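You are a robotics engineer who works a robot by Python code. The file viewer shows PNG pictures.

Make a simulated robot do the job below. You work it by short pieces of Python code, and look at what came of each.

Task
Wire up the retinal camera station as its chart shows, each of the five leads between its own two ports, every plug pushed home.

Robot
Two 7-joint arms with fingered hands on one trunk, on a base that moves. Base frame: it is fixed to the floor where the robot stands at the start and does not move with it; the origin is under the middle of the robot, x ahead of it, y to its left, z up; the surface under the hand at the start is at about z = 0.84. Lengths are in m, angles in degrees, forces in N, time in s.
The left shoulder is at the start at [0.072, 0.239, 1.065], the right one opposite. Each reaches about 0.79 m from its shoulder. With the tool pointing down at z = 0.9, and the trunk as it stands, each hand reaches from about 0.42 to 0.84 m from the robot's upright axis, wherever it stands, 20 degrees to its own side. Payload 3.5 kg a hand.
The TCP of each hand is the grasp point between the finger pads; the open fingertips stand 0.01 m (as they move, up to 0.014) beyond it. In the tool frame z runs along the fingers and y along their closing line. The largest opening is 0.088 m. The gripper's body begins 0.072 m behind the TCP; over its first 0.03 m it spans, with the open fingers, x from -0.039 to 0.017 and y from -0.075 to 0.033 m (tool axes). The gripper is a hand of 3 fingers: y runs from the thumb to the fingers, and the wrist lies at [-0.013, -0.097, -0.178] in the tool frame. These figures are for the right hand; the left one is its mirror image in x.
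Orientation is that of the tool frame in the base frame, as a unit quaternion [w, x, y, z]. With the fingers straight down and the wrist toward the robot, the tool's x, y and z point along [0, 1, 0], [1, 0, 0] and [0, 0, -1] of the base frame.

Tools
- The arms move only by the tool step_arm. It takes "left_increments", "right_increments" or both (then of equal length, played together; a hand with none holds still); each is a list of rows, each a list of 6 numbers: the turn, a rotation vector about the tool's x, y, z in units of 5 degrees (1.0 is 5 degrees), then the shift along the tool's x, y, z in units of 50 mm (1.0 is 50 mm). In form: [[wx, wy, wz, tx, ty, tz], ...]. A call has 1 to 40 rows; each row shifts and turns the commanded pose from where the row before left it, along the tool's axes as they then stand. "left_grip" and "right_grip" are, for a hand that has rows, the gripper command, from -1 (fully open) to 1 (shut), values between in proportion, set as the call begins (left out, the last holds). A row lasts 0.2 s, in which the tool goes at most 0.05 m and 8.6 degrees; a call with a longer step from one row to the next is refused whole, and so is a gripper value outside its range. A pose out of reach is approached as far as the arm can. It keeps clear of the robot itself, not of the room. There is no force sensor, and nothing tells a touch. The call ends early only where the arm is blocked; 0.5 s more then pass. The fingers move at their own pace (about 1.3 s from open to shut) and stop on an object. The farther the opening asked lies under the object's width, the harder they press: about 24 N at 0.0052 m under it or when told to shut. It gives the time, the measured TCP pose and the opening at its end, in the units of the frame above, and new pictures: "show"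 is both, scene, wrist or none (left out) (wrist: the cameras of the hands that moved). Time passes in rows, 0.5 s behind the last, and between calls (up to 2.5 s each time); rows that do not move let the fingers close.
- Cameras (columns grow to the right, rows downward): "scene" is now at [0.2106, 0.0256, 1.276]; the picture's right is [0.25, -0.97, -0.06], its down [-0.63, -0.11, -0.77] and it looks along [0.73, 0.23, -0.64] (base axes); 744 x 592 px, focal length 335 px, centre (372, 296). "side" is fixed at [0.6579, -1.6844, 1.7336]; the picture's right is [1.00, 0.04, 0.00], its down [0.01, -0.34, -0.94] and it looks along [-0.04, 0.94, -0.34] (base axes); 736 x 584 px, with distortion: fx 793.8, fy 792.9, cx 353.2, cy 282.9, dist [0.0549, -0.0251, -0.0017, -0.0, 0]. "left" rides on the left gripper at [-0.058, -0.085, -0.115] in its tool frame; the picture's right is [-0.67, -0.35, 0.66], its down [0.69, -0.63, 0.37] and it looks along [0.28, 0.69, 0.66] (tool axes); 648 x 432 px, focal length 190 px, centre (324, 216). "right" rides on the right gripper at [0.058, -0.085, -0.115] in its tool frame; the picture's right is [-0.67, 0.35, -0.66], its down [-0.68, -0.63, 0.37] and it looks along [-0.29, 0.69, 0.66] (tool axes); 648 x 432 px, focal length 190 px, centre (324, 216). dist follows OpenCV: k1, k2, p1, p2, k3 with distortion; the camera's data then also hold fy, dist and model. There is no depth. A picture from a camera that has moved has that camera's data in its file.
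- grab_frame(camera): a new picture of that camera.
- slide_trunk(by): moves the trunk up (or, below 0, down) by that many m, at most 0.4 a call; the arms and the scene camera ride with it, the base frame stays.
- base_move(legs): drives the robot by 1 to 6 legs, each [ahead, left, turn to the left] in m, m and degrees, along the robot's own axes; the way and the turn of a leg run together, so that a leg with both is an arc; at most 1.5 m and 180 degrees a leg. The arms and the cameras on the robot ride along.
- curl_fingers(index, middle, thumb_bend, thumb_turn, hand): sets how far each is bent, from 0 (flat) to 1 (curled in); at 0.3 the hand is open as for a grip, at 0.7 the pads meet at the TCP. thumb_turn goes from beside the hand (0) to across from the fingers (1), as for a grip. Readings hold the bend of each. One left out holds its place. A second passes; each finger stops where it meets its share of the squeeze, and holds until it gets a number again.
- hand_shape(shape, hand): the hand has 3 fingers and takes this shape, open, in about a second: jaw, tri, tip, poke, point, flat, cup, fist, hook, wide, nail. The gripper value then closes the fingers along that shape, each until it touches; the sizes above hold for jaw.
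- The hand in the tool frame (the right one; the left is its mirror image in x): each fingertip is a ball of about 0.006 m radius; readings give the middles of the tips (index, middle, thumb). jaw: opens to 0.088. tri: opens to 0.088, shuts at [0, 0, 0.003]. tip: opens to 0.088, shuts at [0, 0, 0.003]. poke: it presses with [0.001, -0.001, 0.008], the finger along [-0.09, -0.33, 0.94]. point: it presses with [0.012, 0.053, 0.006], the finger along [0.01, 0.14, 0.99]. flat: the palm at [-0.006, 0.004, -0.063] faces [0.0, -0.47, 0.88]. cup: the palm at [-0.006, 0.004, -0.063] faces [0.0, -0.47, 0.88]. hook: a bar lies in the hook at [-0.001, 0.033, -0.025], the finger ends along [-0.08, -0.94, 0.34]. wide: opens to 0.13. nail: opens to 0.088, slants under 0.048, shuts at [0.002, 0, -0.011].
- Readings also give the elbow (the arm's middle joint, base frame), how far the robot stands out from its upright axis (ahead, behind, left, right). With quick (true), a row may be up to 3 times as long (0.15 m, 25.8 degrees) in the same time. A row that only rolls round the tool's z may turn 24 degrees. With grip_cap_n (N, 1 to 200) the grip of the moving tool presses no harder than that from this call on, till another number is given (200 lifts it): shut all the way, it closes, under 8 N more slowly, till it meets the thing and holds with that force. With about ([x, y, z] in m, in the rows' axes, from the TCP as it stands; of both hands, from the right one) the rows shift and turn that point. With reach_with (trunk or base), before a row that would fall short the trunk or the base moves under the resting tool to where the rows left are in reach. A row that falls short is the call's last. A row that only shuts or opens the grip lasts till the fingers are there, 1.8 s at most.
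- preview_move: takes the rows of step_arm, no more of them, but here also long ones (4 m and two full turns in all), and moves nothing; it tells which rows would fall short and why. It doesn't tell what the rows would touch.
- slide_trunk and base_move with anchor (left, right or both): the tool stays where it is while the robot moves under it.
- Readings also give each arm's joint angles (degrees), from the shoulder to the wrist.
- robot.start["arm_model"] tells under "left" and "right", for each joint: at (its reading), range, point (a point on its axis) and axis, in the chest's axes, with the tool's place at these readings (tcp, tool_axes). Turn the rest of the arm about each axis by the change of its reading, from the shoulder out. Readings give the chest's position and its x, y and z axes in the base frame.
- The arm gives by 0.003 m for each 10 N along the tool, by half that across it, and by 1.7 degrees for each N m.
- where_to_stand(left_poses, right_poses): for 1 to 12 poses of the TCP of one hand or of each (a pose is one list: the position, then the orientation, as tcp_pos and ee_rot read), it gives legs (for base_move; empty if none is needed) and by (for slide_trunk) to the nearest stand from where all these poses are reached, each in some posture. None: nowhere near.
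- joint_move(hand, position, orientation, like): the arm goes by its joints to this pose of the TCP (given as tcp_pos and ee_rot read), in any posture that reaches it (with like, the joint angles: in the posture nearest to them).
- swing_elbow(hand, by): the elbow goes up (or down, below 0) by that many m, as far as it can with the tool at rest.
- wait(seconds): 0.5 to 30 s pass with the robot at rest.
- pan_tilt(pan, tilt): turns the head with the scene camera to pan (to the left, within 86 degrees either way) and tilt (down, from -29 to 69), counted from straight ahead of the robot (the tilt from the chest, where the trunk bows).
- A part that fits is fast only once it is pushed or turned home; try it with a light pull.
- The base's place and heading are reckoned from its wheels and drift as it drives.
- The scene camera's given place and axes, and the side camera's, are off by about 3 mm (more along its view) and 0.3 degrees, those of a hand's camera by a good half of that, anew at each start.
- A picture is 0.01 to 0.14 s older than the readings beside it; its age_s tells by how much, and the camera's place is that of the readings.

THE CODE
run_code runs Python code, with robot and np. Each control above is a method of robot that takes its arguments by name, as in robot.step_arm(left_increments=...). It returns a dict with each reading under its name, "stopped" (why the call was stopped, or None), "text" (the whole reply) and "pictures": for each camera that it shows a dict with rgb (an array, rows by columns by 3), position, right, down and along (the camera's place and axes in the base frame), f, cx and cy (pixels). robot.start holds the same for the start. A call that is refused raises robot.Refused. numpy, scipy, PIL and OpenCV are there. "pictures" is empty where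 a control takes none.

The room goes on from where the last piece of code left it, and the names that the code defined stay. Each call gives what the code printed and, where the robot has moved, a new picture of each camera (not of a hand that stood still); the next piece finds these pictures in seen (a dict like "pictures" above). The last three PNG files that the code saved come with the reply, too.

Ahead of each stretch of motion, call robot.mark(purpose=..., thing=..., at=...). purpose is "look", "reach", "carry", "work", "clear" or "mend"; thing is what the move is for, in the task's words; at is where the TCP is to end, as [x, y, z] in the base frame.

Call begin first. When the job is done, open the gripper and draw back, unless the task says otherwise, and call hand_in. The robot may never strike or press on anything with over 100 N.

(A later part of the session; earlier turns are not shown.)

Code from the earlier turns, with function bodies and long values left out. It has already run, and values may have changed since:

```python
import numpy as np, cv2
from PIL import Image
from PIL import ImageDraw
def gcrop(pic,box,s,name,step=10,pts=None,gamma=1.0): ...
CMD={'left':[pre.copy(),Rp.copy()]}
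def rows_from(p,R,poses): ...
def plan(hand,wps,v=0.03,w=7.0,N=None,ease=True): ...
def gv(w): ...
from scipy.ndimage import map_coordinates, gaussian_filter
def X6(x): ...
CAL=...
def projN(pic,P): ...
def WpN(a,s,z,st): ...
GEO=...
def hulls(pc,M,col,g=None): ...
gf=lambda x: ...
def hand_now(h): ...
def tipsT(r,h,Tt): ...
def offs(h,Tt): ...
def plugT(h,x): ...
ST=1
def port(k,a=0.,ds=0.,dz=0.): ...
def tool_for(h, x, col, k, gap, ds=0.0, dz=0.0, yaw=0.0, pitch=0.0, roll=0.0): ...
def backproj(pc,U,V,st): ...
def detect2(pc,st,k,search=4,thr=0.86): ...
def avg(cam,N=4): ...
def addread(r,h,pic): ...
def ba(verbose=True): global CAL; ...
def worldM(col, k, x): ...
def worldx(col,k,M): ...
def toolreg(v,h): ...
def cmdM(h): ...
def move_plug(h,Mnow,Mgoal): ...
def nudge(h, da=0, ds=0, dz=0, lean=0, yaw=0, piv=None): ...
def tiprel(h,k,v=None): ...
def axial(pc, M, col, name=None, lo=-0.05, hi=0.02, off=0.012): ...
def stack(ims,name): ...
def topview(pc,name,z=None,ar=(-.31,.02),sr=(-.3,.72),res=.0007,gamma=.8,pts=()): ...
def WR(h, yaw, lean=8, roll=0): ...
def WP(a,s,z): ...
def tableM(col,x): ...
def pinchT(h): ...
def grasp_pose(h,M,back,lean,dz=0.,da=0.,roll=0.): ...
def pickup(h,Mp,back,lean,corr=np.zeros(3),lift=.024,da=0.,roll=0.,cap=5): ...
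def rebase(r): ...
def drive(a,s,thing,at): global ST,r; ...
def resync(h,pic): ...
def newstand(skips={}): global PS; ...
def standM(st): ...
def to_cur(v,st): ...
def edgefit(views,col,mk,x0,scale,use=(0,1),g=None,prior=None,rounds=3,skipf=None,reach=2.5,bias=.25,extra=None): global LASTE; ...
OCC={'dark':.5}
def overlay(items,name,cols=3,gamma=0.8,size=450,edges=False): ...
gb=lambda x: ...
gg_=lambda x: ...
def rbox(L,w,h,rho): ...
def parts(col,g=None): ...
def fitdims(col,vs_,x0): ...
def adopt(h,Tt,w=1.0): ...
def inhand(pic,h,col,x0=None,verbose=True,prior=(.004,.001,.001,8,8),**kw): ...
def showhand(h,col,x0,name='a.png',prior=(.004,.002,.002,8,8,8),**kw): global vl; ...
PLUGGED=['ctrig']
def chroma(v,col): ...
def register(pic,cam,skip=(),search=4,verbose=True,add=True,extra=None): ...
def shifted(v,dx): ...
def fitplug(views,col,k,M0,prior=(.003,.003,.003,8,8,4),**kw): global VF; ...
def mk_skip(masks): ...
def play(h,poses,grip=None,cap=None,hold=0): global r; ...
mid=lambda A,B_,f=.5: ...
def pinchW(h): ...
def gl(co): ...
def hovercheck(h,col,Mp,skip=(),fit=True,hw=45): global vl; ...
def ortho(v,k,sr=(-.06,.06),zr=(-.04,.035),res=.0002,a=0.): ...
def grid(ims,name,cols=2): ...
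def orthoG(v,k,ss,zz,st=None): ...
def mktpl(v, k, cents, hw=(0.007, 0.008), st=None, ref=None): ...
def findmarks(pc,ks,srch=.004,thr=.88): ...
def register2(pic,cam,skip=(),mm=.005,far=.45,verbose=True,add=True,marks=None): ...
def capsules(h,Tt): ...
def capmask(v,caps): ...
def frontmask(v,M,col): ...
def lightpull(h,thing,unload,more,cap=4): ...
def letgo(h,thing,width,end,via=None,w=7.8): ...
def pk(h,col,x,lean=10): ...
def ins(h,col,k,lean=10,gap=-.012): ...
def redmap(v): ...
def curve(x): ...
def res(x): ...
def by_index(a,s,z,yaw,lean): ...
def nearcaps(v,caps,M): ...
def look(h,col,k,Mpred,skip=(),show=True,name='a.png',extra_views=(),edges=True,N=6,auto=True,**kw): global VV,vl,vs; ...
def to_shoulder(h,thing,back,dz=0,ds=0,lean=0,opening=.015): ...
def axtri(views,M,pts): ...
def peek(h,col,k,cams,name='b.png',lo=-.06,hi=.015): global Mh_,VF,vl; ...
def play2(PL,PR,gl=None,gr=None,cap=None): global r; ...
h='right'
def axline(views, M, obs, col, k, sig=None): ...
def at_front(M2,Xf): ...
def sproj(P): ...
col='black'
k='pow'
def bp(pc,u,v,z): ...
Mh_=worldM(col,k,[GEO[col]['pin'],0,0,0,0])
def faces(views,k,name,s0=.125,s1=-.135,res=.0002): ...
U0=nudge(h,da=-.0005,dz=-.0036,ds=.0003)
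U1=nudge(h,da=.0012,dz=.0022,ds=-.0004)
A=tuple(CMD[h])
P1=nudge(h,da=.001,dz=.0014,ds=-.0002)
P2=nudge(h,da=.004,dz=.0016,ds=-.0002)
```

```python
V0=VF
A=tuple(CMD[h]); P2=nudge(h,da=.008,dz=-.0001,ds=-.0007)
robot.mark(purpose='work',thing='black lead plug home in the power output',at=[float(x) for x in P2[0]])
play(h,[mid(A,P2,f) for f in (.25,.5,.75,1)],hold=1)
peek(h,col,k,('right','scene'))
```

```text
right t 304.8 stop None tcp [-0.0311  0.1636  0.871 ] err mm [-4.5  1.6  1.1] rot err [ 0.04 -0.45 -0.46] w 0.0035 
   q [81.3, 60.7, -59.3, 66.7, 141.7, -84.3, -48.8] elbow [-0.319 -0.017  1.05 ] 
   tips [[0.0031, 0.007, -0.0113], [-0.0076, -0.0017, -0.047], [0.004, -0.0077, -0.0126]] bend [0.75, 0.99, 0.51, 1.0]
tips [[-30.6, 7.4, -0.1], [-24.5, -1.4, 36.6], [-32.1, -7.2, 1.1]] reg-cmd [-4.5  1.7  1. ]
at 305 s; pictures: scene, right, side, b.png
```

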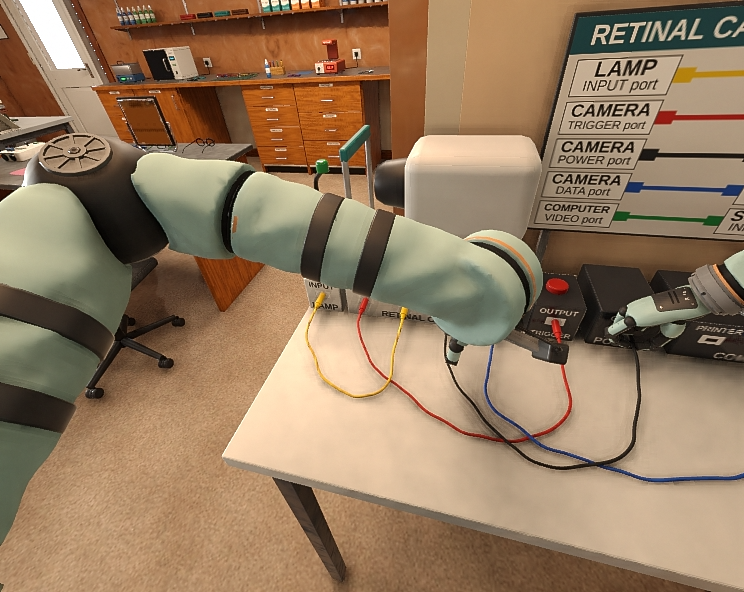

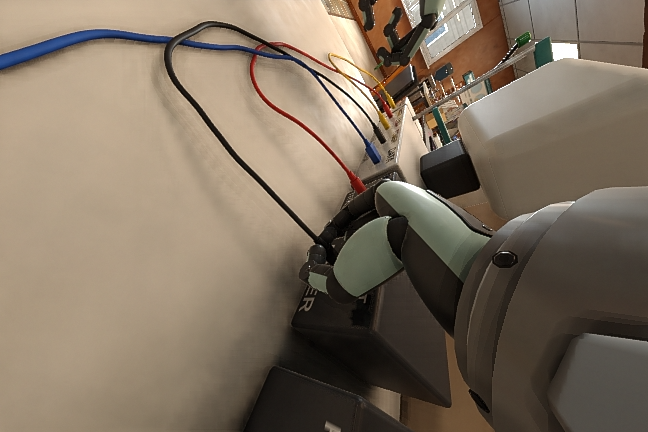

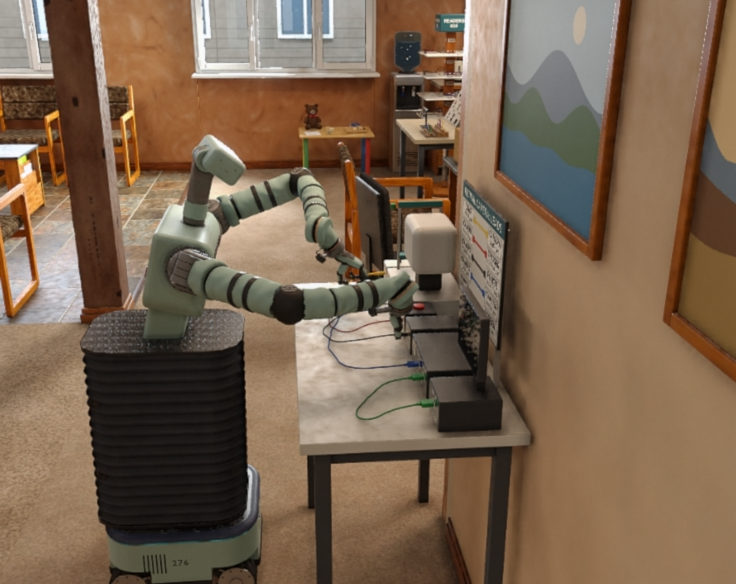

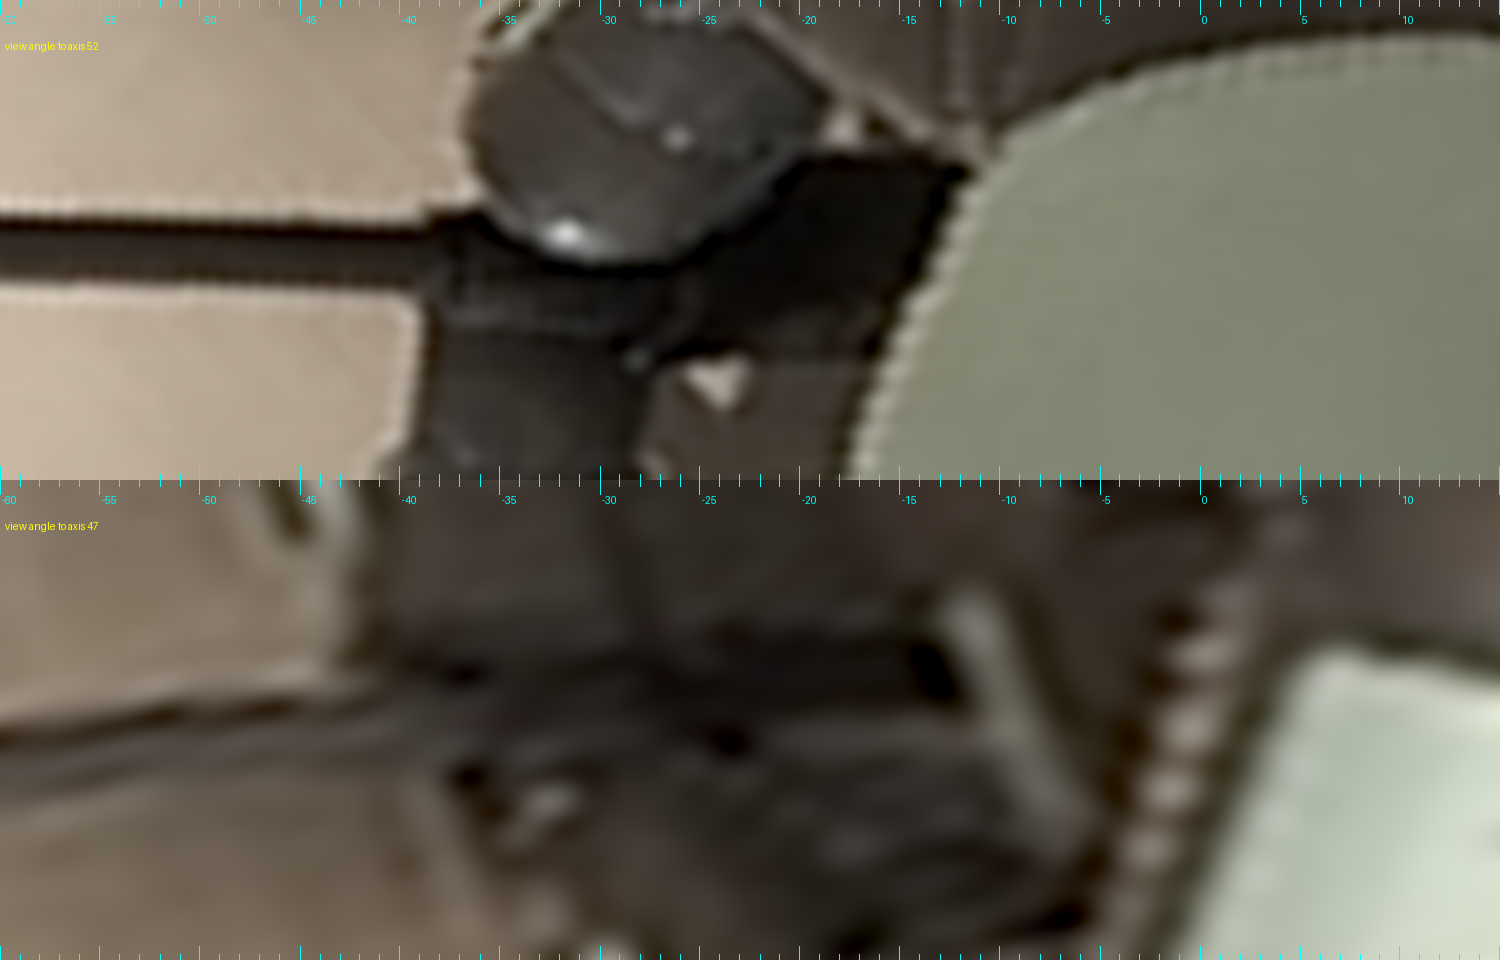

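```python
V0=VF
A=tuple(CMD[h]); P2=nudge(h,da=.002,ds=-.0003,dz=-.0002)
robot.mark(purpose='work',thing='black lead plug home in the power output',at=[float(x) for x in P2[0]])
play(h,[mid(A,P2,f) for f in (.5,1)],hold=1)
peek(h,col,k,('right','scene'))
stack([axial(v,Mh_,col,lo=-.06,hi=.015,off=.008) for v in (V0[0],VF[0],V0[1],VF[1])],'b.png')
```

```text
right t 305.9 stop None tcp [-0.0279  0.1621  0.8697] err mm [-3.4  0.4  0. ] rot err [ 0.04 -0.45 -0.46] w 0.0043 
   q [81.6, 60.3, -59.3, 65.8, 141.8, -84.8, -48.9] elbow [-0.315 -0.013  1.051] 
   tips [[0.003, 0.0085, -0.0107], [-0.007, -0.0027, -0.046], [0.0061, -0.0085, -0.011]] bend [0.74, 0.98, 0.52, 1.0]
tips [[-27.1, 8.2, -0.6], [-21.7, -3.2, 35.6], [-30.8, -8.7, -0.7]] reg-cmd [-3.1  1.3  1.3]
at 306 s; pictures: scene, right, side, b.png
```

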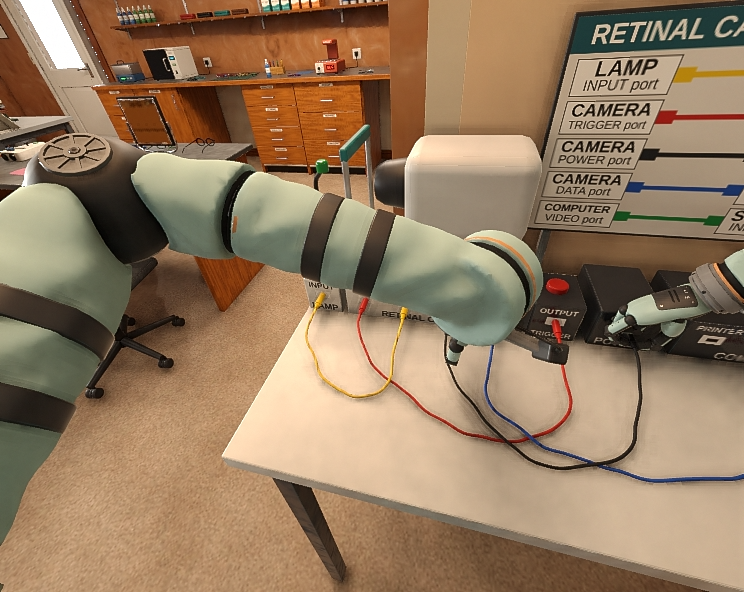

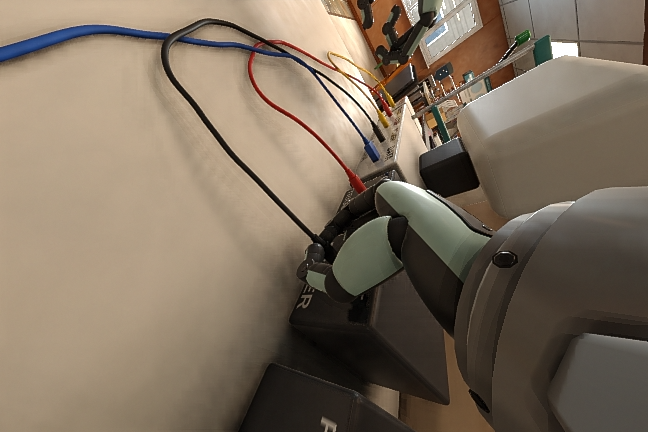

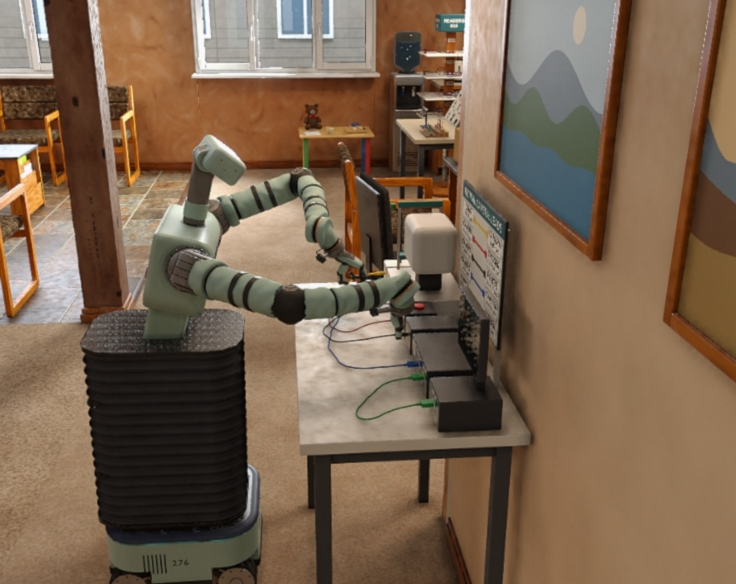

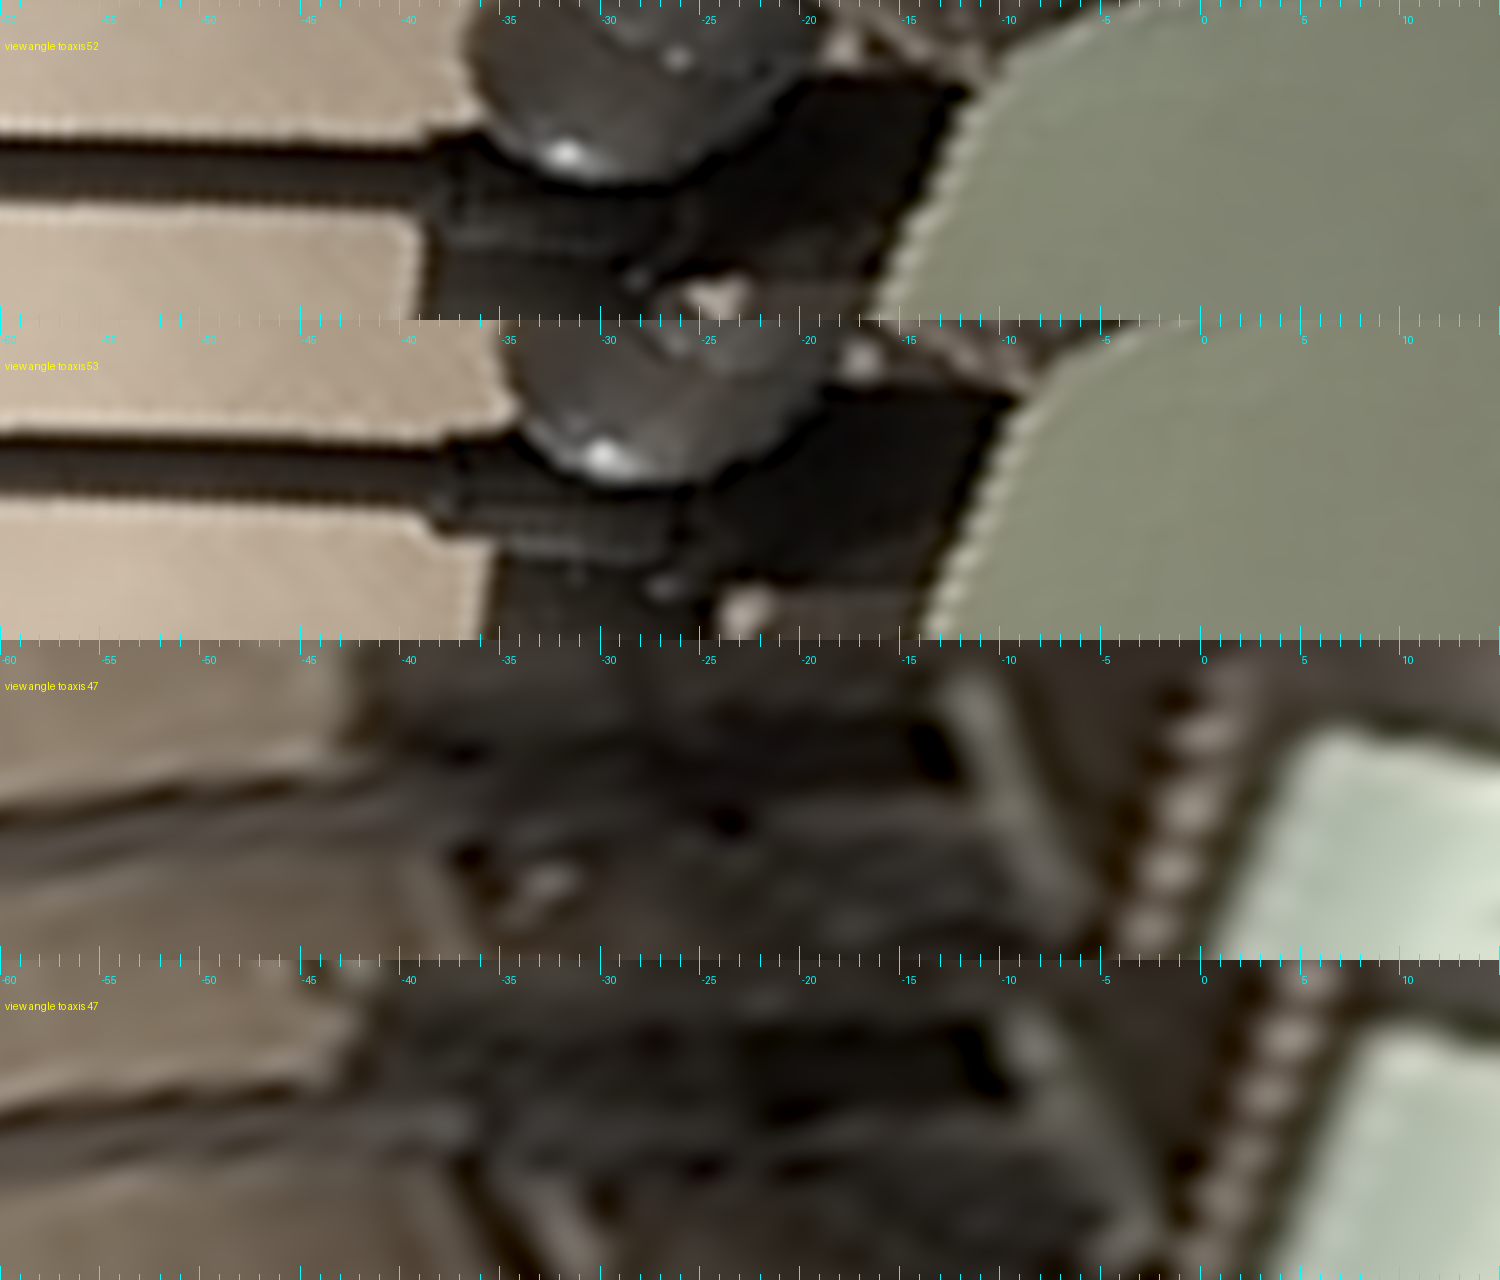

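```python
V0=VF
A=tuple(CMD[h]); Bk=nudge(h,da=-.0105)
robot.mark(purpose='work',thing='light pull on the black plug in the power output',at=[float(x) for x in Bk[0]])
play(h,[mid(A,Bk,f) for f in (.3,.52,.52,.76,1)],grip=1,cap=4)
peek(h,col,k,('right','scene'))
stack([axial(v,Mh_,col,lo=-.06,hi=.015,off=.008) for v in (V0[0],VF[0],V0[1],VF[1])],'b.png')
```

```text
right t 307.4 stop None tcp [-0.0342  0.1624  0.8696] err mm [ 0.9  0.7 -0.1] rot err [-0.06 -0.34 -0.23] w 0.003 
   q [80.7, 62.0, -59.0, 69.2, 141.4, -83.5, -47.8] elbow [-0.323 -0.027  1.052] 
   tips [[0.0033, 0.0063, -0.01], [-0.0076, -0.0027, -0.0457], [0.0015, -0.0084, -0.0105]] bend [0.75, 0.98, 0.51, 1.0]
tips [[-33.5, 6.3, -2.1], [-27.1, -3.0, 34.6], [-32.3, -8.5, -1.4]] reg-cmd [1.2 1.6 0.4]
at 307 s; pictures: scene, right, side, b.png
```

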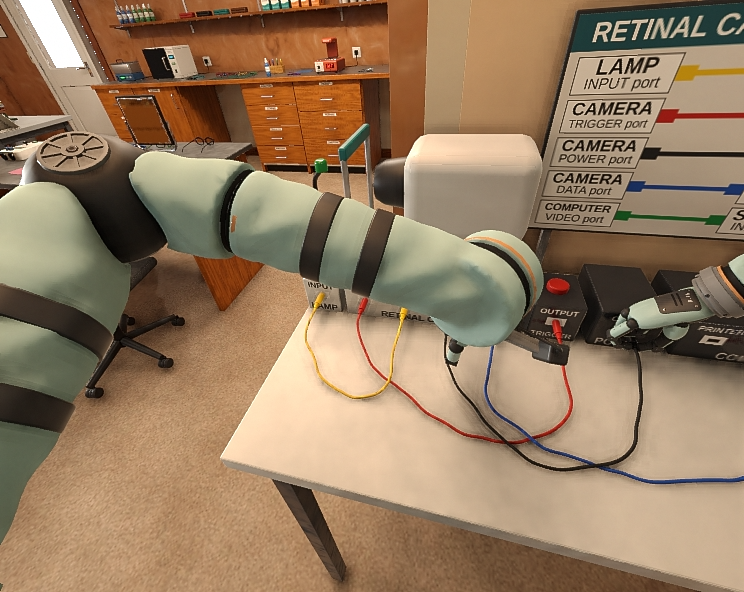

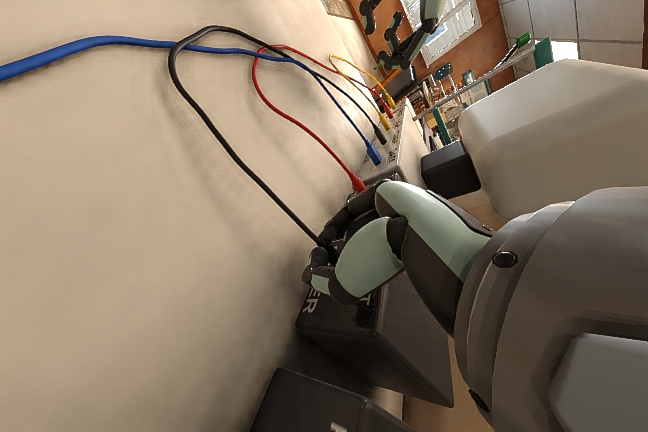

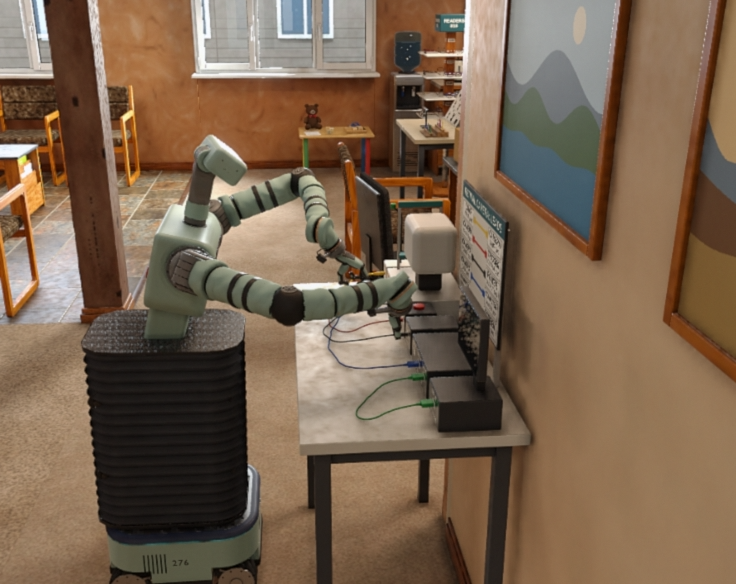

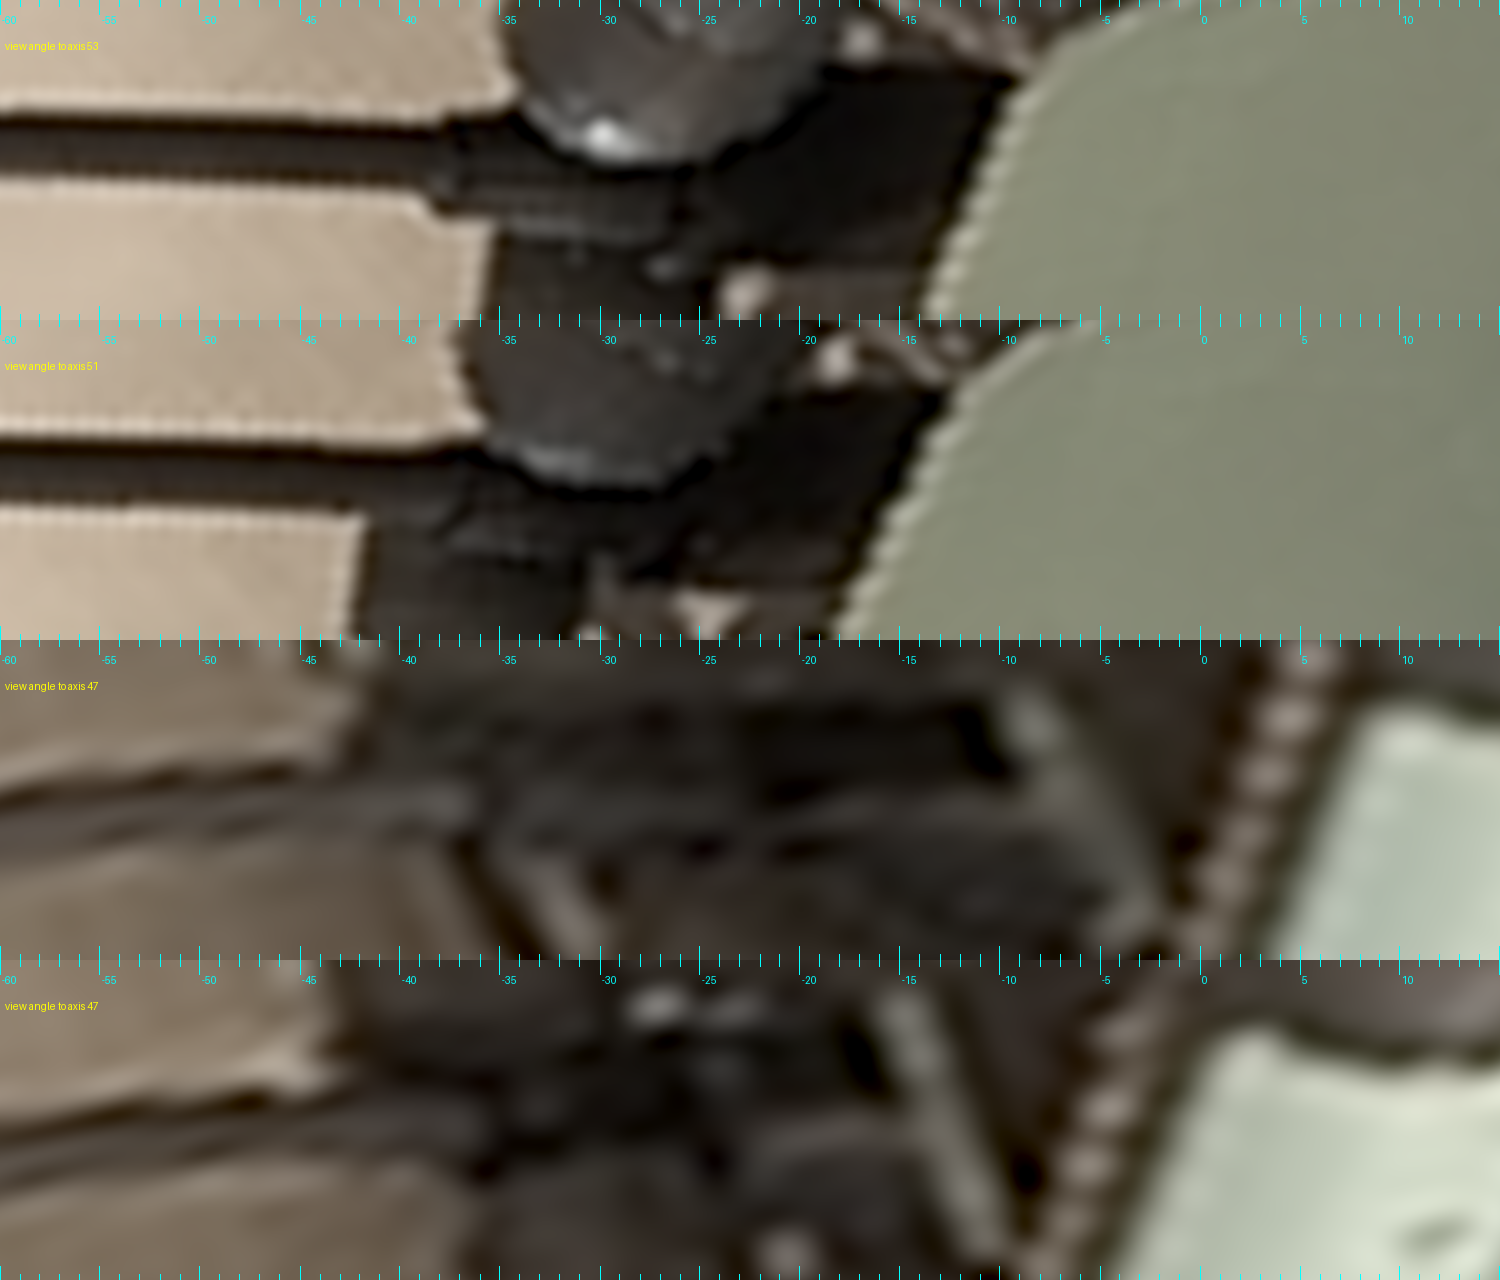

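```python
PLUGGED.append('pow')
VL0=register2(avg('left',6),'left',skip=tuple(PLUGGED),add=False,verbose=False)
A=tuple(CMD['right']); W1=nudge('right',da=-.004,dz=.014); W2=nudge('right',da=-.03,dz=.04,ds=-.005)
PR=[A,A]+plan('right',[W1,W2,(WP(-.15,.07,.965),WR('right',-62,8))],w=7.5,v=.028)[1]
PL=plan('left',[(WP(-.15,.66,.965),WR('left',72,8))],N=len(PR))[1]
pv=robot.preview_move(left_increments=rows_from(*CMD['left'],PL),right_increments=rows_from(*CMD['right'],PR)); print(len(PR),pv['text'])
if 'every row is in reach' in pv['text']:
    robot.mark(purpose='clear',thing='black lead plug in the power output; both hands away from the station',at=[float(x) for x in PR[-1][0]])
    play2(PL,PR,gl=-1,gr=-1,cap=12)
```

```text
13 every row is in reach
left fingertips at the last pose, as now bent (base frame): [[0.517, 0.719, 0.974], [0.5, 0.728, 1.005], [0.485, 0.725, 0.976]]
right fingertips at the last pose, as now bent (base frame): [[0.583, 0.148, 0.974], [0.578, 0.138, 1.011], [0.572, 0.139, 0.975]]
left t 310.5 stop None tcp [-0.1581  0.655   0.9642] err mm [-1.3  0.1 -0.8] rot err [ 0.39 -0.06  0.12] w 0.0881 
   q [107.0, 92.5, -82.4, 128.2, 94.8, -72.9, 67.3] elbow [-0.432  0.899  1.167] 
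   tips [[-0.0003, 0.0491, 0.0013], [0.0074, -0.0028, -0.0403], [-0.0001, -0.0506, 0.0012]] bend [0.3, 0.93, 0.3, 0.97]
right t 310.5 stop None tcp [-0.1539  0.0651  0.9661] err mm [0.2 0.2 1.1] rot err [-0.37  0.31 -0.37] w 0.088 
   q [81.7, 105.8, -61.8, 119.8, 108.2, -58.7, 25.8] elbow [-0.498 -0.118  1.154] 
   tips [[0.0002, 0.0486, 0.0018], [-0.007, -0.0034, -0.0401], [0.0005, -0.0501, 0.0012]] bend [0.3, 0.93, 0.3, 0.97]
at 311 s; pictures: scene, right, left, side
```

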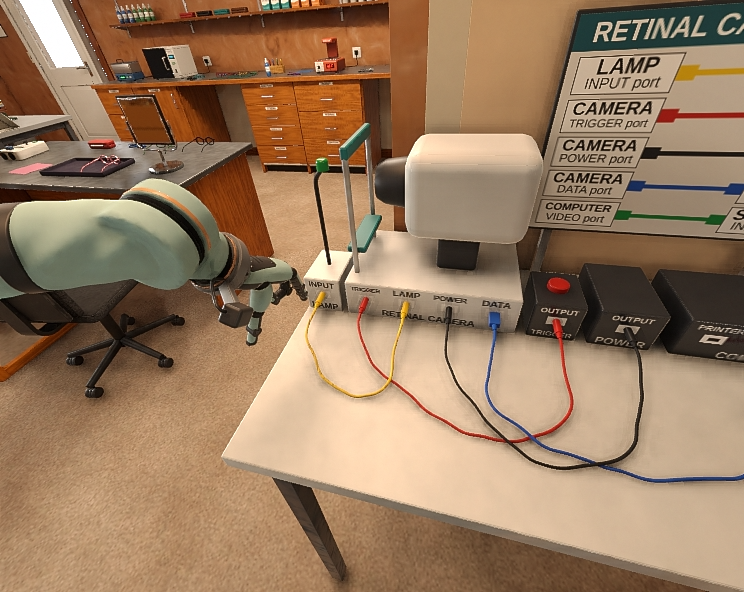

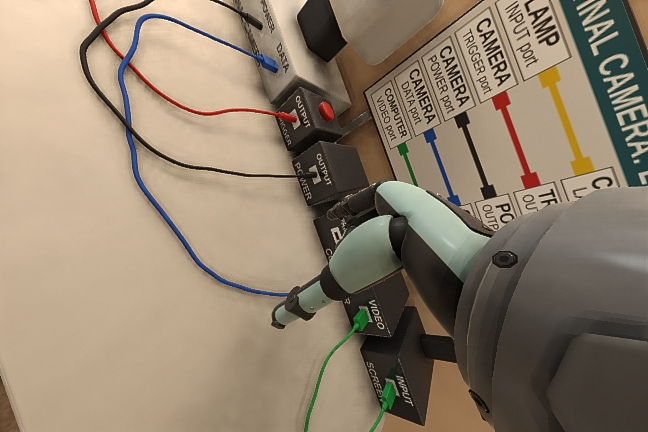

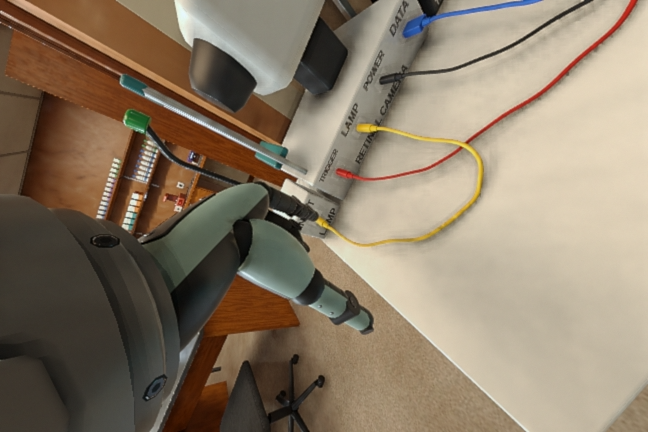

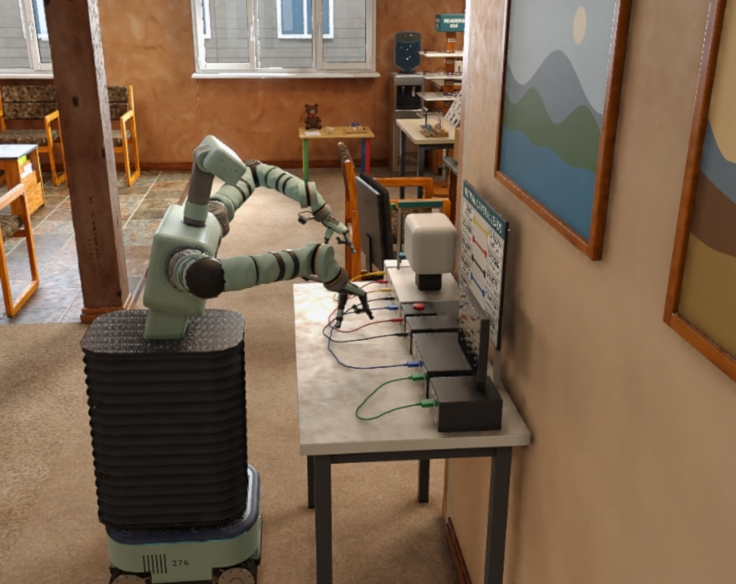

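```python
VA={c:register2(avg(c,8),c,skip=tuple(PLUGGED),add=False,verbose=False) for c in ('left','right','scene')}
WIRE={'lamp':'yellow','ctrig':'red','clamp':'yellow','cpow':'black','cdata':'blue','trig':'red','pow':'black','ccam':'blue','video':'green','screen':'green'}
def inview(v,p):
    uv,dep=projN(v,p); H_,W_=v['rgb'].shape[:2]; return dep>0 and 8<uv[0]<W_-8 and 8<uv[1]<H_-8
items=[]; OCC['dark']=.1
for k_,c_ in WIRE.items():
    Mh_=worldM(c_,k_,[GEO[c_]['pin'],0,0,0,0,0][:5 if GEO[c_]['k']=='r' else 6])
    vs_=[v for nm,v in list(VA.items())+[('left0',VL0)] if inview(v,port(k_,-.02)) and np.linalg.norm(v['position']-port(k_))<(.75 if nm=='scene' else .42) and not (nm=='left0' and k_ in('lamp','ctrig','clamp','pow'))]
    if k_=='ccam': vs_=[v for v in vs_ if v is not VA['right']]
    if not vs_: print(k_,'no view'); continue
    best_=min(vs_,key=lambda v:np.linalg.norm(v['position']-port(k_))/v['f'])
    OCC['dark']=.4 if c_=='black' else .1
    try:
        print(k_,c_,len(vs_),'views; home =',GEO[c_]['pin']*1e3); fitplug(vs_,c_,k_,Mh_,prior=(.002,.0004,.0004,2,2,2),rounds=4,reach=2)
    except Exception as e: print('fit failed',e)
    items.append((best_,Mh_,c_,20))
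overlay(items,'a.png',cols=5,size=320,gamma=.65)
psd=avg('side',10)
pts=[tuple(sproj(port(k_,a_))[0]-[0,.5]) for k_ in WIRE for a_ in (0,-.028)]
gcrop(psd,(370,262,445,415),10,'b.png',pts=pts)
```

```text
lamp yellow 2 views; home = 14.0
   edges [18, 26] med 0.06 bias [0.12 0.03] cam chi [0.3, 0.5]
   tip mm [12.5  0.6  0.2] yaw,pitch,roll [0.6 0.8] sd [1.1 0.3 0.4] [0.7 1.3]
ctrig red 2 views; home = 14.0
   edges [25, 24] med 0.09 bias [0.17 0.06] cam chi [0.2, 0.3]
   tip mm [10.3  0.2 -0. ] yaw,pitch,roll [ 0.1 -0.5] sd [0.9 0.2 0.4] [0.5 1. ]
clamp yellow 2 views; home = 14.0
   edges [30, 24] med 0.11 bias [0.19 0.05] cam chi [0.3, 0.3]
   tip mm [11.7  0.1  0.2] yaw,pitch,roll [-0.3  0.4] sd [0.7 0.2 0.3] [0.5 0.8]
cpow black 3 views; home = 10.0
   edges [32, 22, 29] med 0.07 bias [-0.06 -0.   -0.04] cam chi [0.1, 0.2, 1.0]
   tip mm [9.1 0.3 0.3] yaw,pitch,roll [0.9 0.2] sd [0.6 0.2 0.3] [0.3 0.5]
cdata blue 4 views; home = 10.0
   edges [71, 63, 58, 68] med 0.1 bias [ 0.12  0.08 -0.05  0.09] cam chi [1.0, 0.6, 0.1, 0.8]
   tip mm [9.6 0.2 0. ] yaw,pitch,roll [-0.5 -0.2 -0.3] sd [0.2 0.1 0.2] [0.3 0.3 0.8]
trig red 3 views; home = 14.0
   edges [30, 28, 49] med 0.16 bias [0.28 0.19 0.47] cam chi [0.3, 0.5, 0.7]
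   tip mm [12.9  0.  -0.1] yaw,pitch,roll [-0.3 -0.6] sd [0.4 0.2 0.3] [0.3 0.5]
pow black 2 views; home = 10.0
   edges [12, 15] med 0.1 bias [-0.04 -0.  ] cam chi [0.1, 0.0]
   tip mm [10.   0.1  0.1] yaw,pitch,roll [ 0.2 -0.2] sd [0.9 0.3 0.3] [1.  1.2]
ccam no view
video green 1 views; home = 9.0
   edges [42] med 0.11 bias [0.3] cam chi [0.1]
   tip mm [ 7.5  0.  -0.1] yaw,pitch,roll [-1.2  1.1 -0.9] sd [0.7 0.3 0.3] [1.1 1.1 1.4]
screen no view
at 311 s; pictures: a.png, b.png
```

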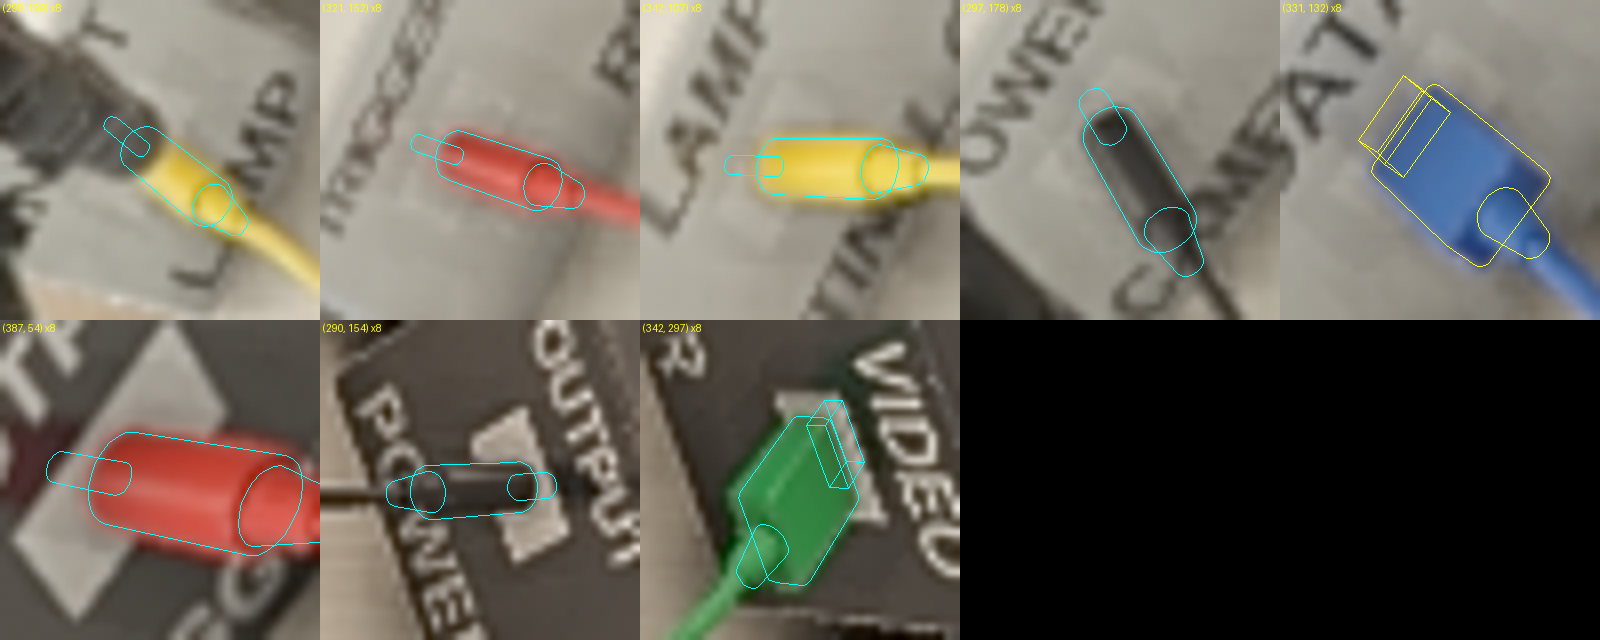

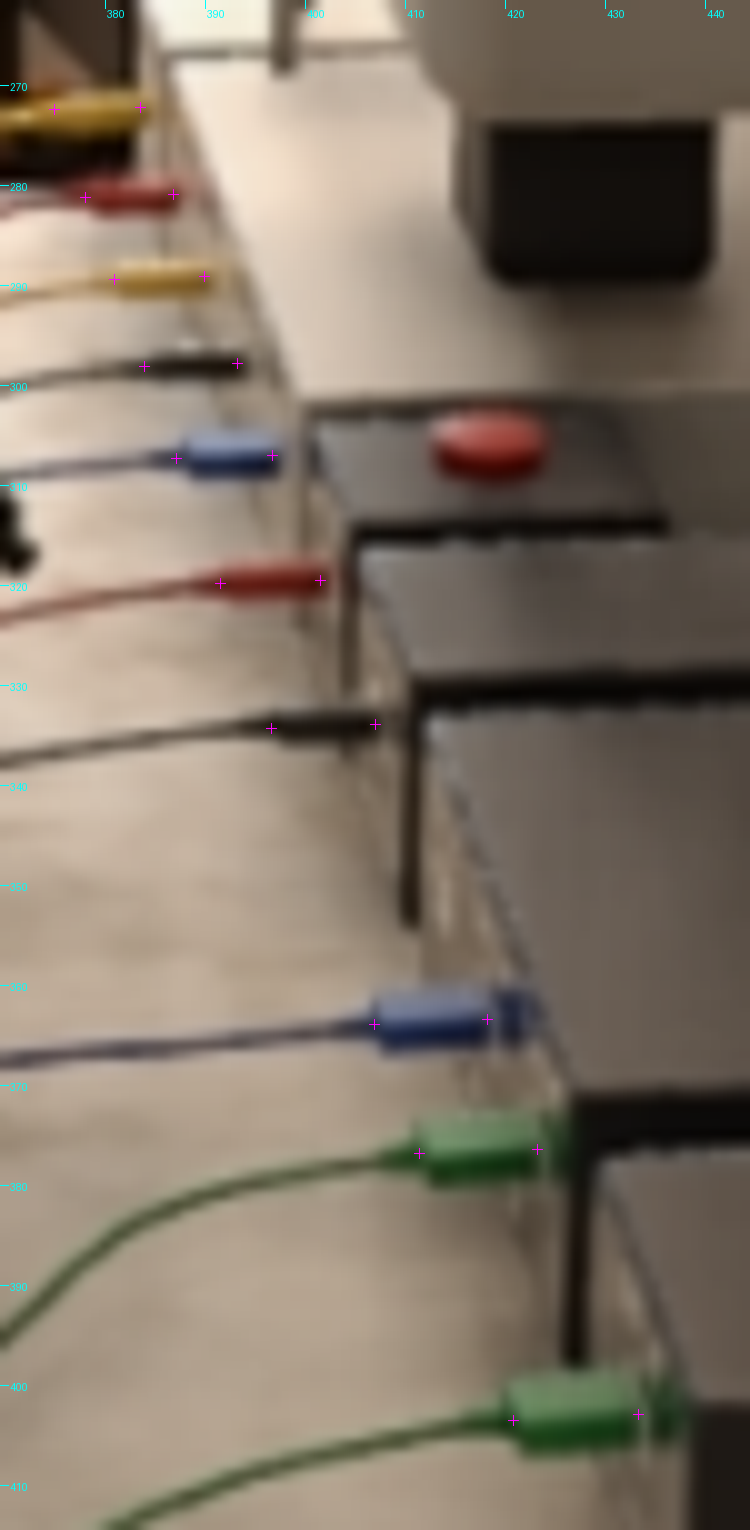

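```python
def homeM(k_): c_=WIRE[k_]; return worldM(c_,k_,[GEO[c_]['pin'],0,0,0,0])
stack([axial(VA['left'],homeM(k_),WIRE[k_],lo=-.05,hi=.015,off=.008) for k_ in ('lamp','ctrig','clamp','cpow')],'a.png')
stack([axial(VA['scene'],homeM(k_),WIRE[k_],lo=-.05,hi=.015,off=.008) for k_ in ('lamp','ctrig','clamp','cpow','trig')],'b.png')
ims=[]
for k_ in ('lamp','ctrig','clamp','cpow','cdata','trig','pow','ccam','video','screen'):
    aa,zz=np.meshgrid(np.arange(-.055,.015,.0001),np.arange(.008,-.008,-.0001))
    uv=sproj(WpN(aa,CAL['s'][k_]+0*aa,CAL['z']+zz,ST).reshape(-1,3)).reshape(*aa.shape,2)-[0,.5]
    a_=np.stack([map_coordinates(psd['rgb'][...,c].astype(float),[uv[...,1],uv[...,0]],order=3) for c in range(3)],-1).clip(0,255)
    im=Image.fromarray(a_.astype(np.uint8)); d=ImageDraw.Draw(im)
    for mm in (-38,-28,0): x=(mm+55)*10; d.line([x,0,x,25],fill=(0,255,255)); d.line([x,135,x,160],fill=(0,255,255))
    d.text((3,3),k_,fill=(255,255,0)); ims.append(im)
stack(ims,'c.png')
```

```text
at 311 s; pictures: a.png, b.png, c.png
```

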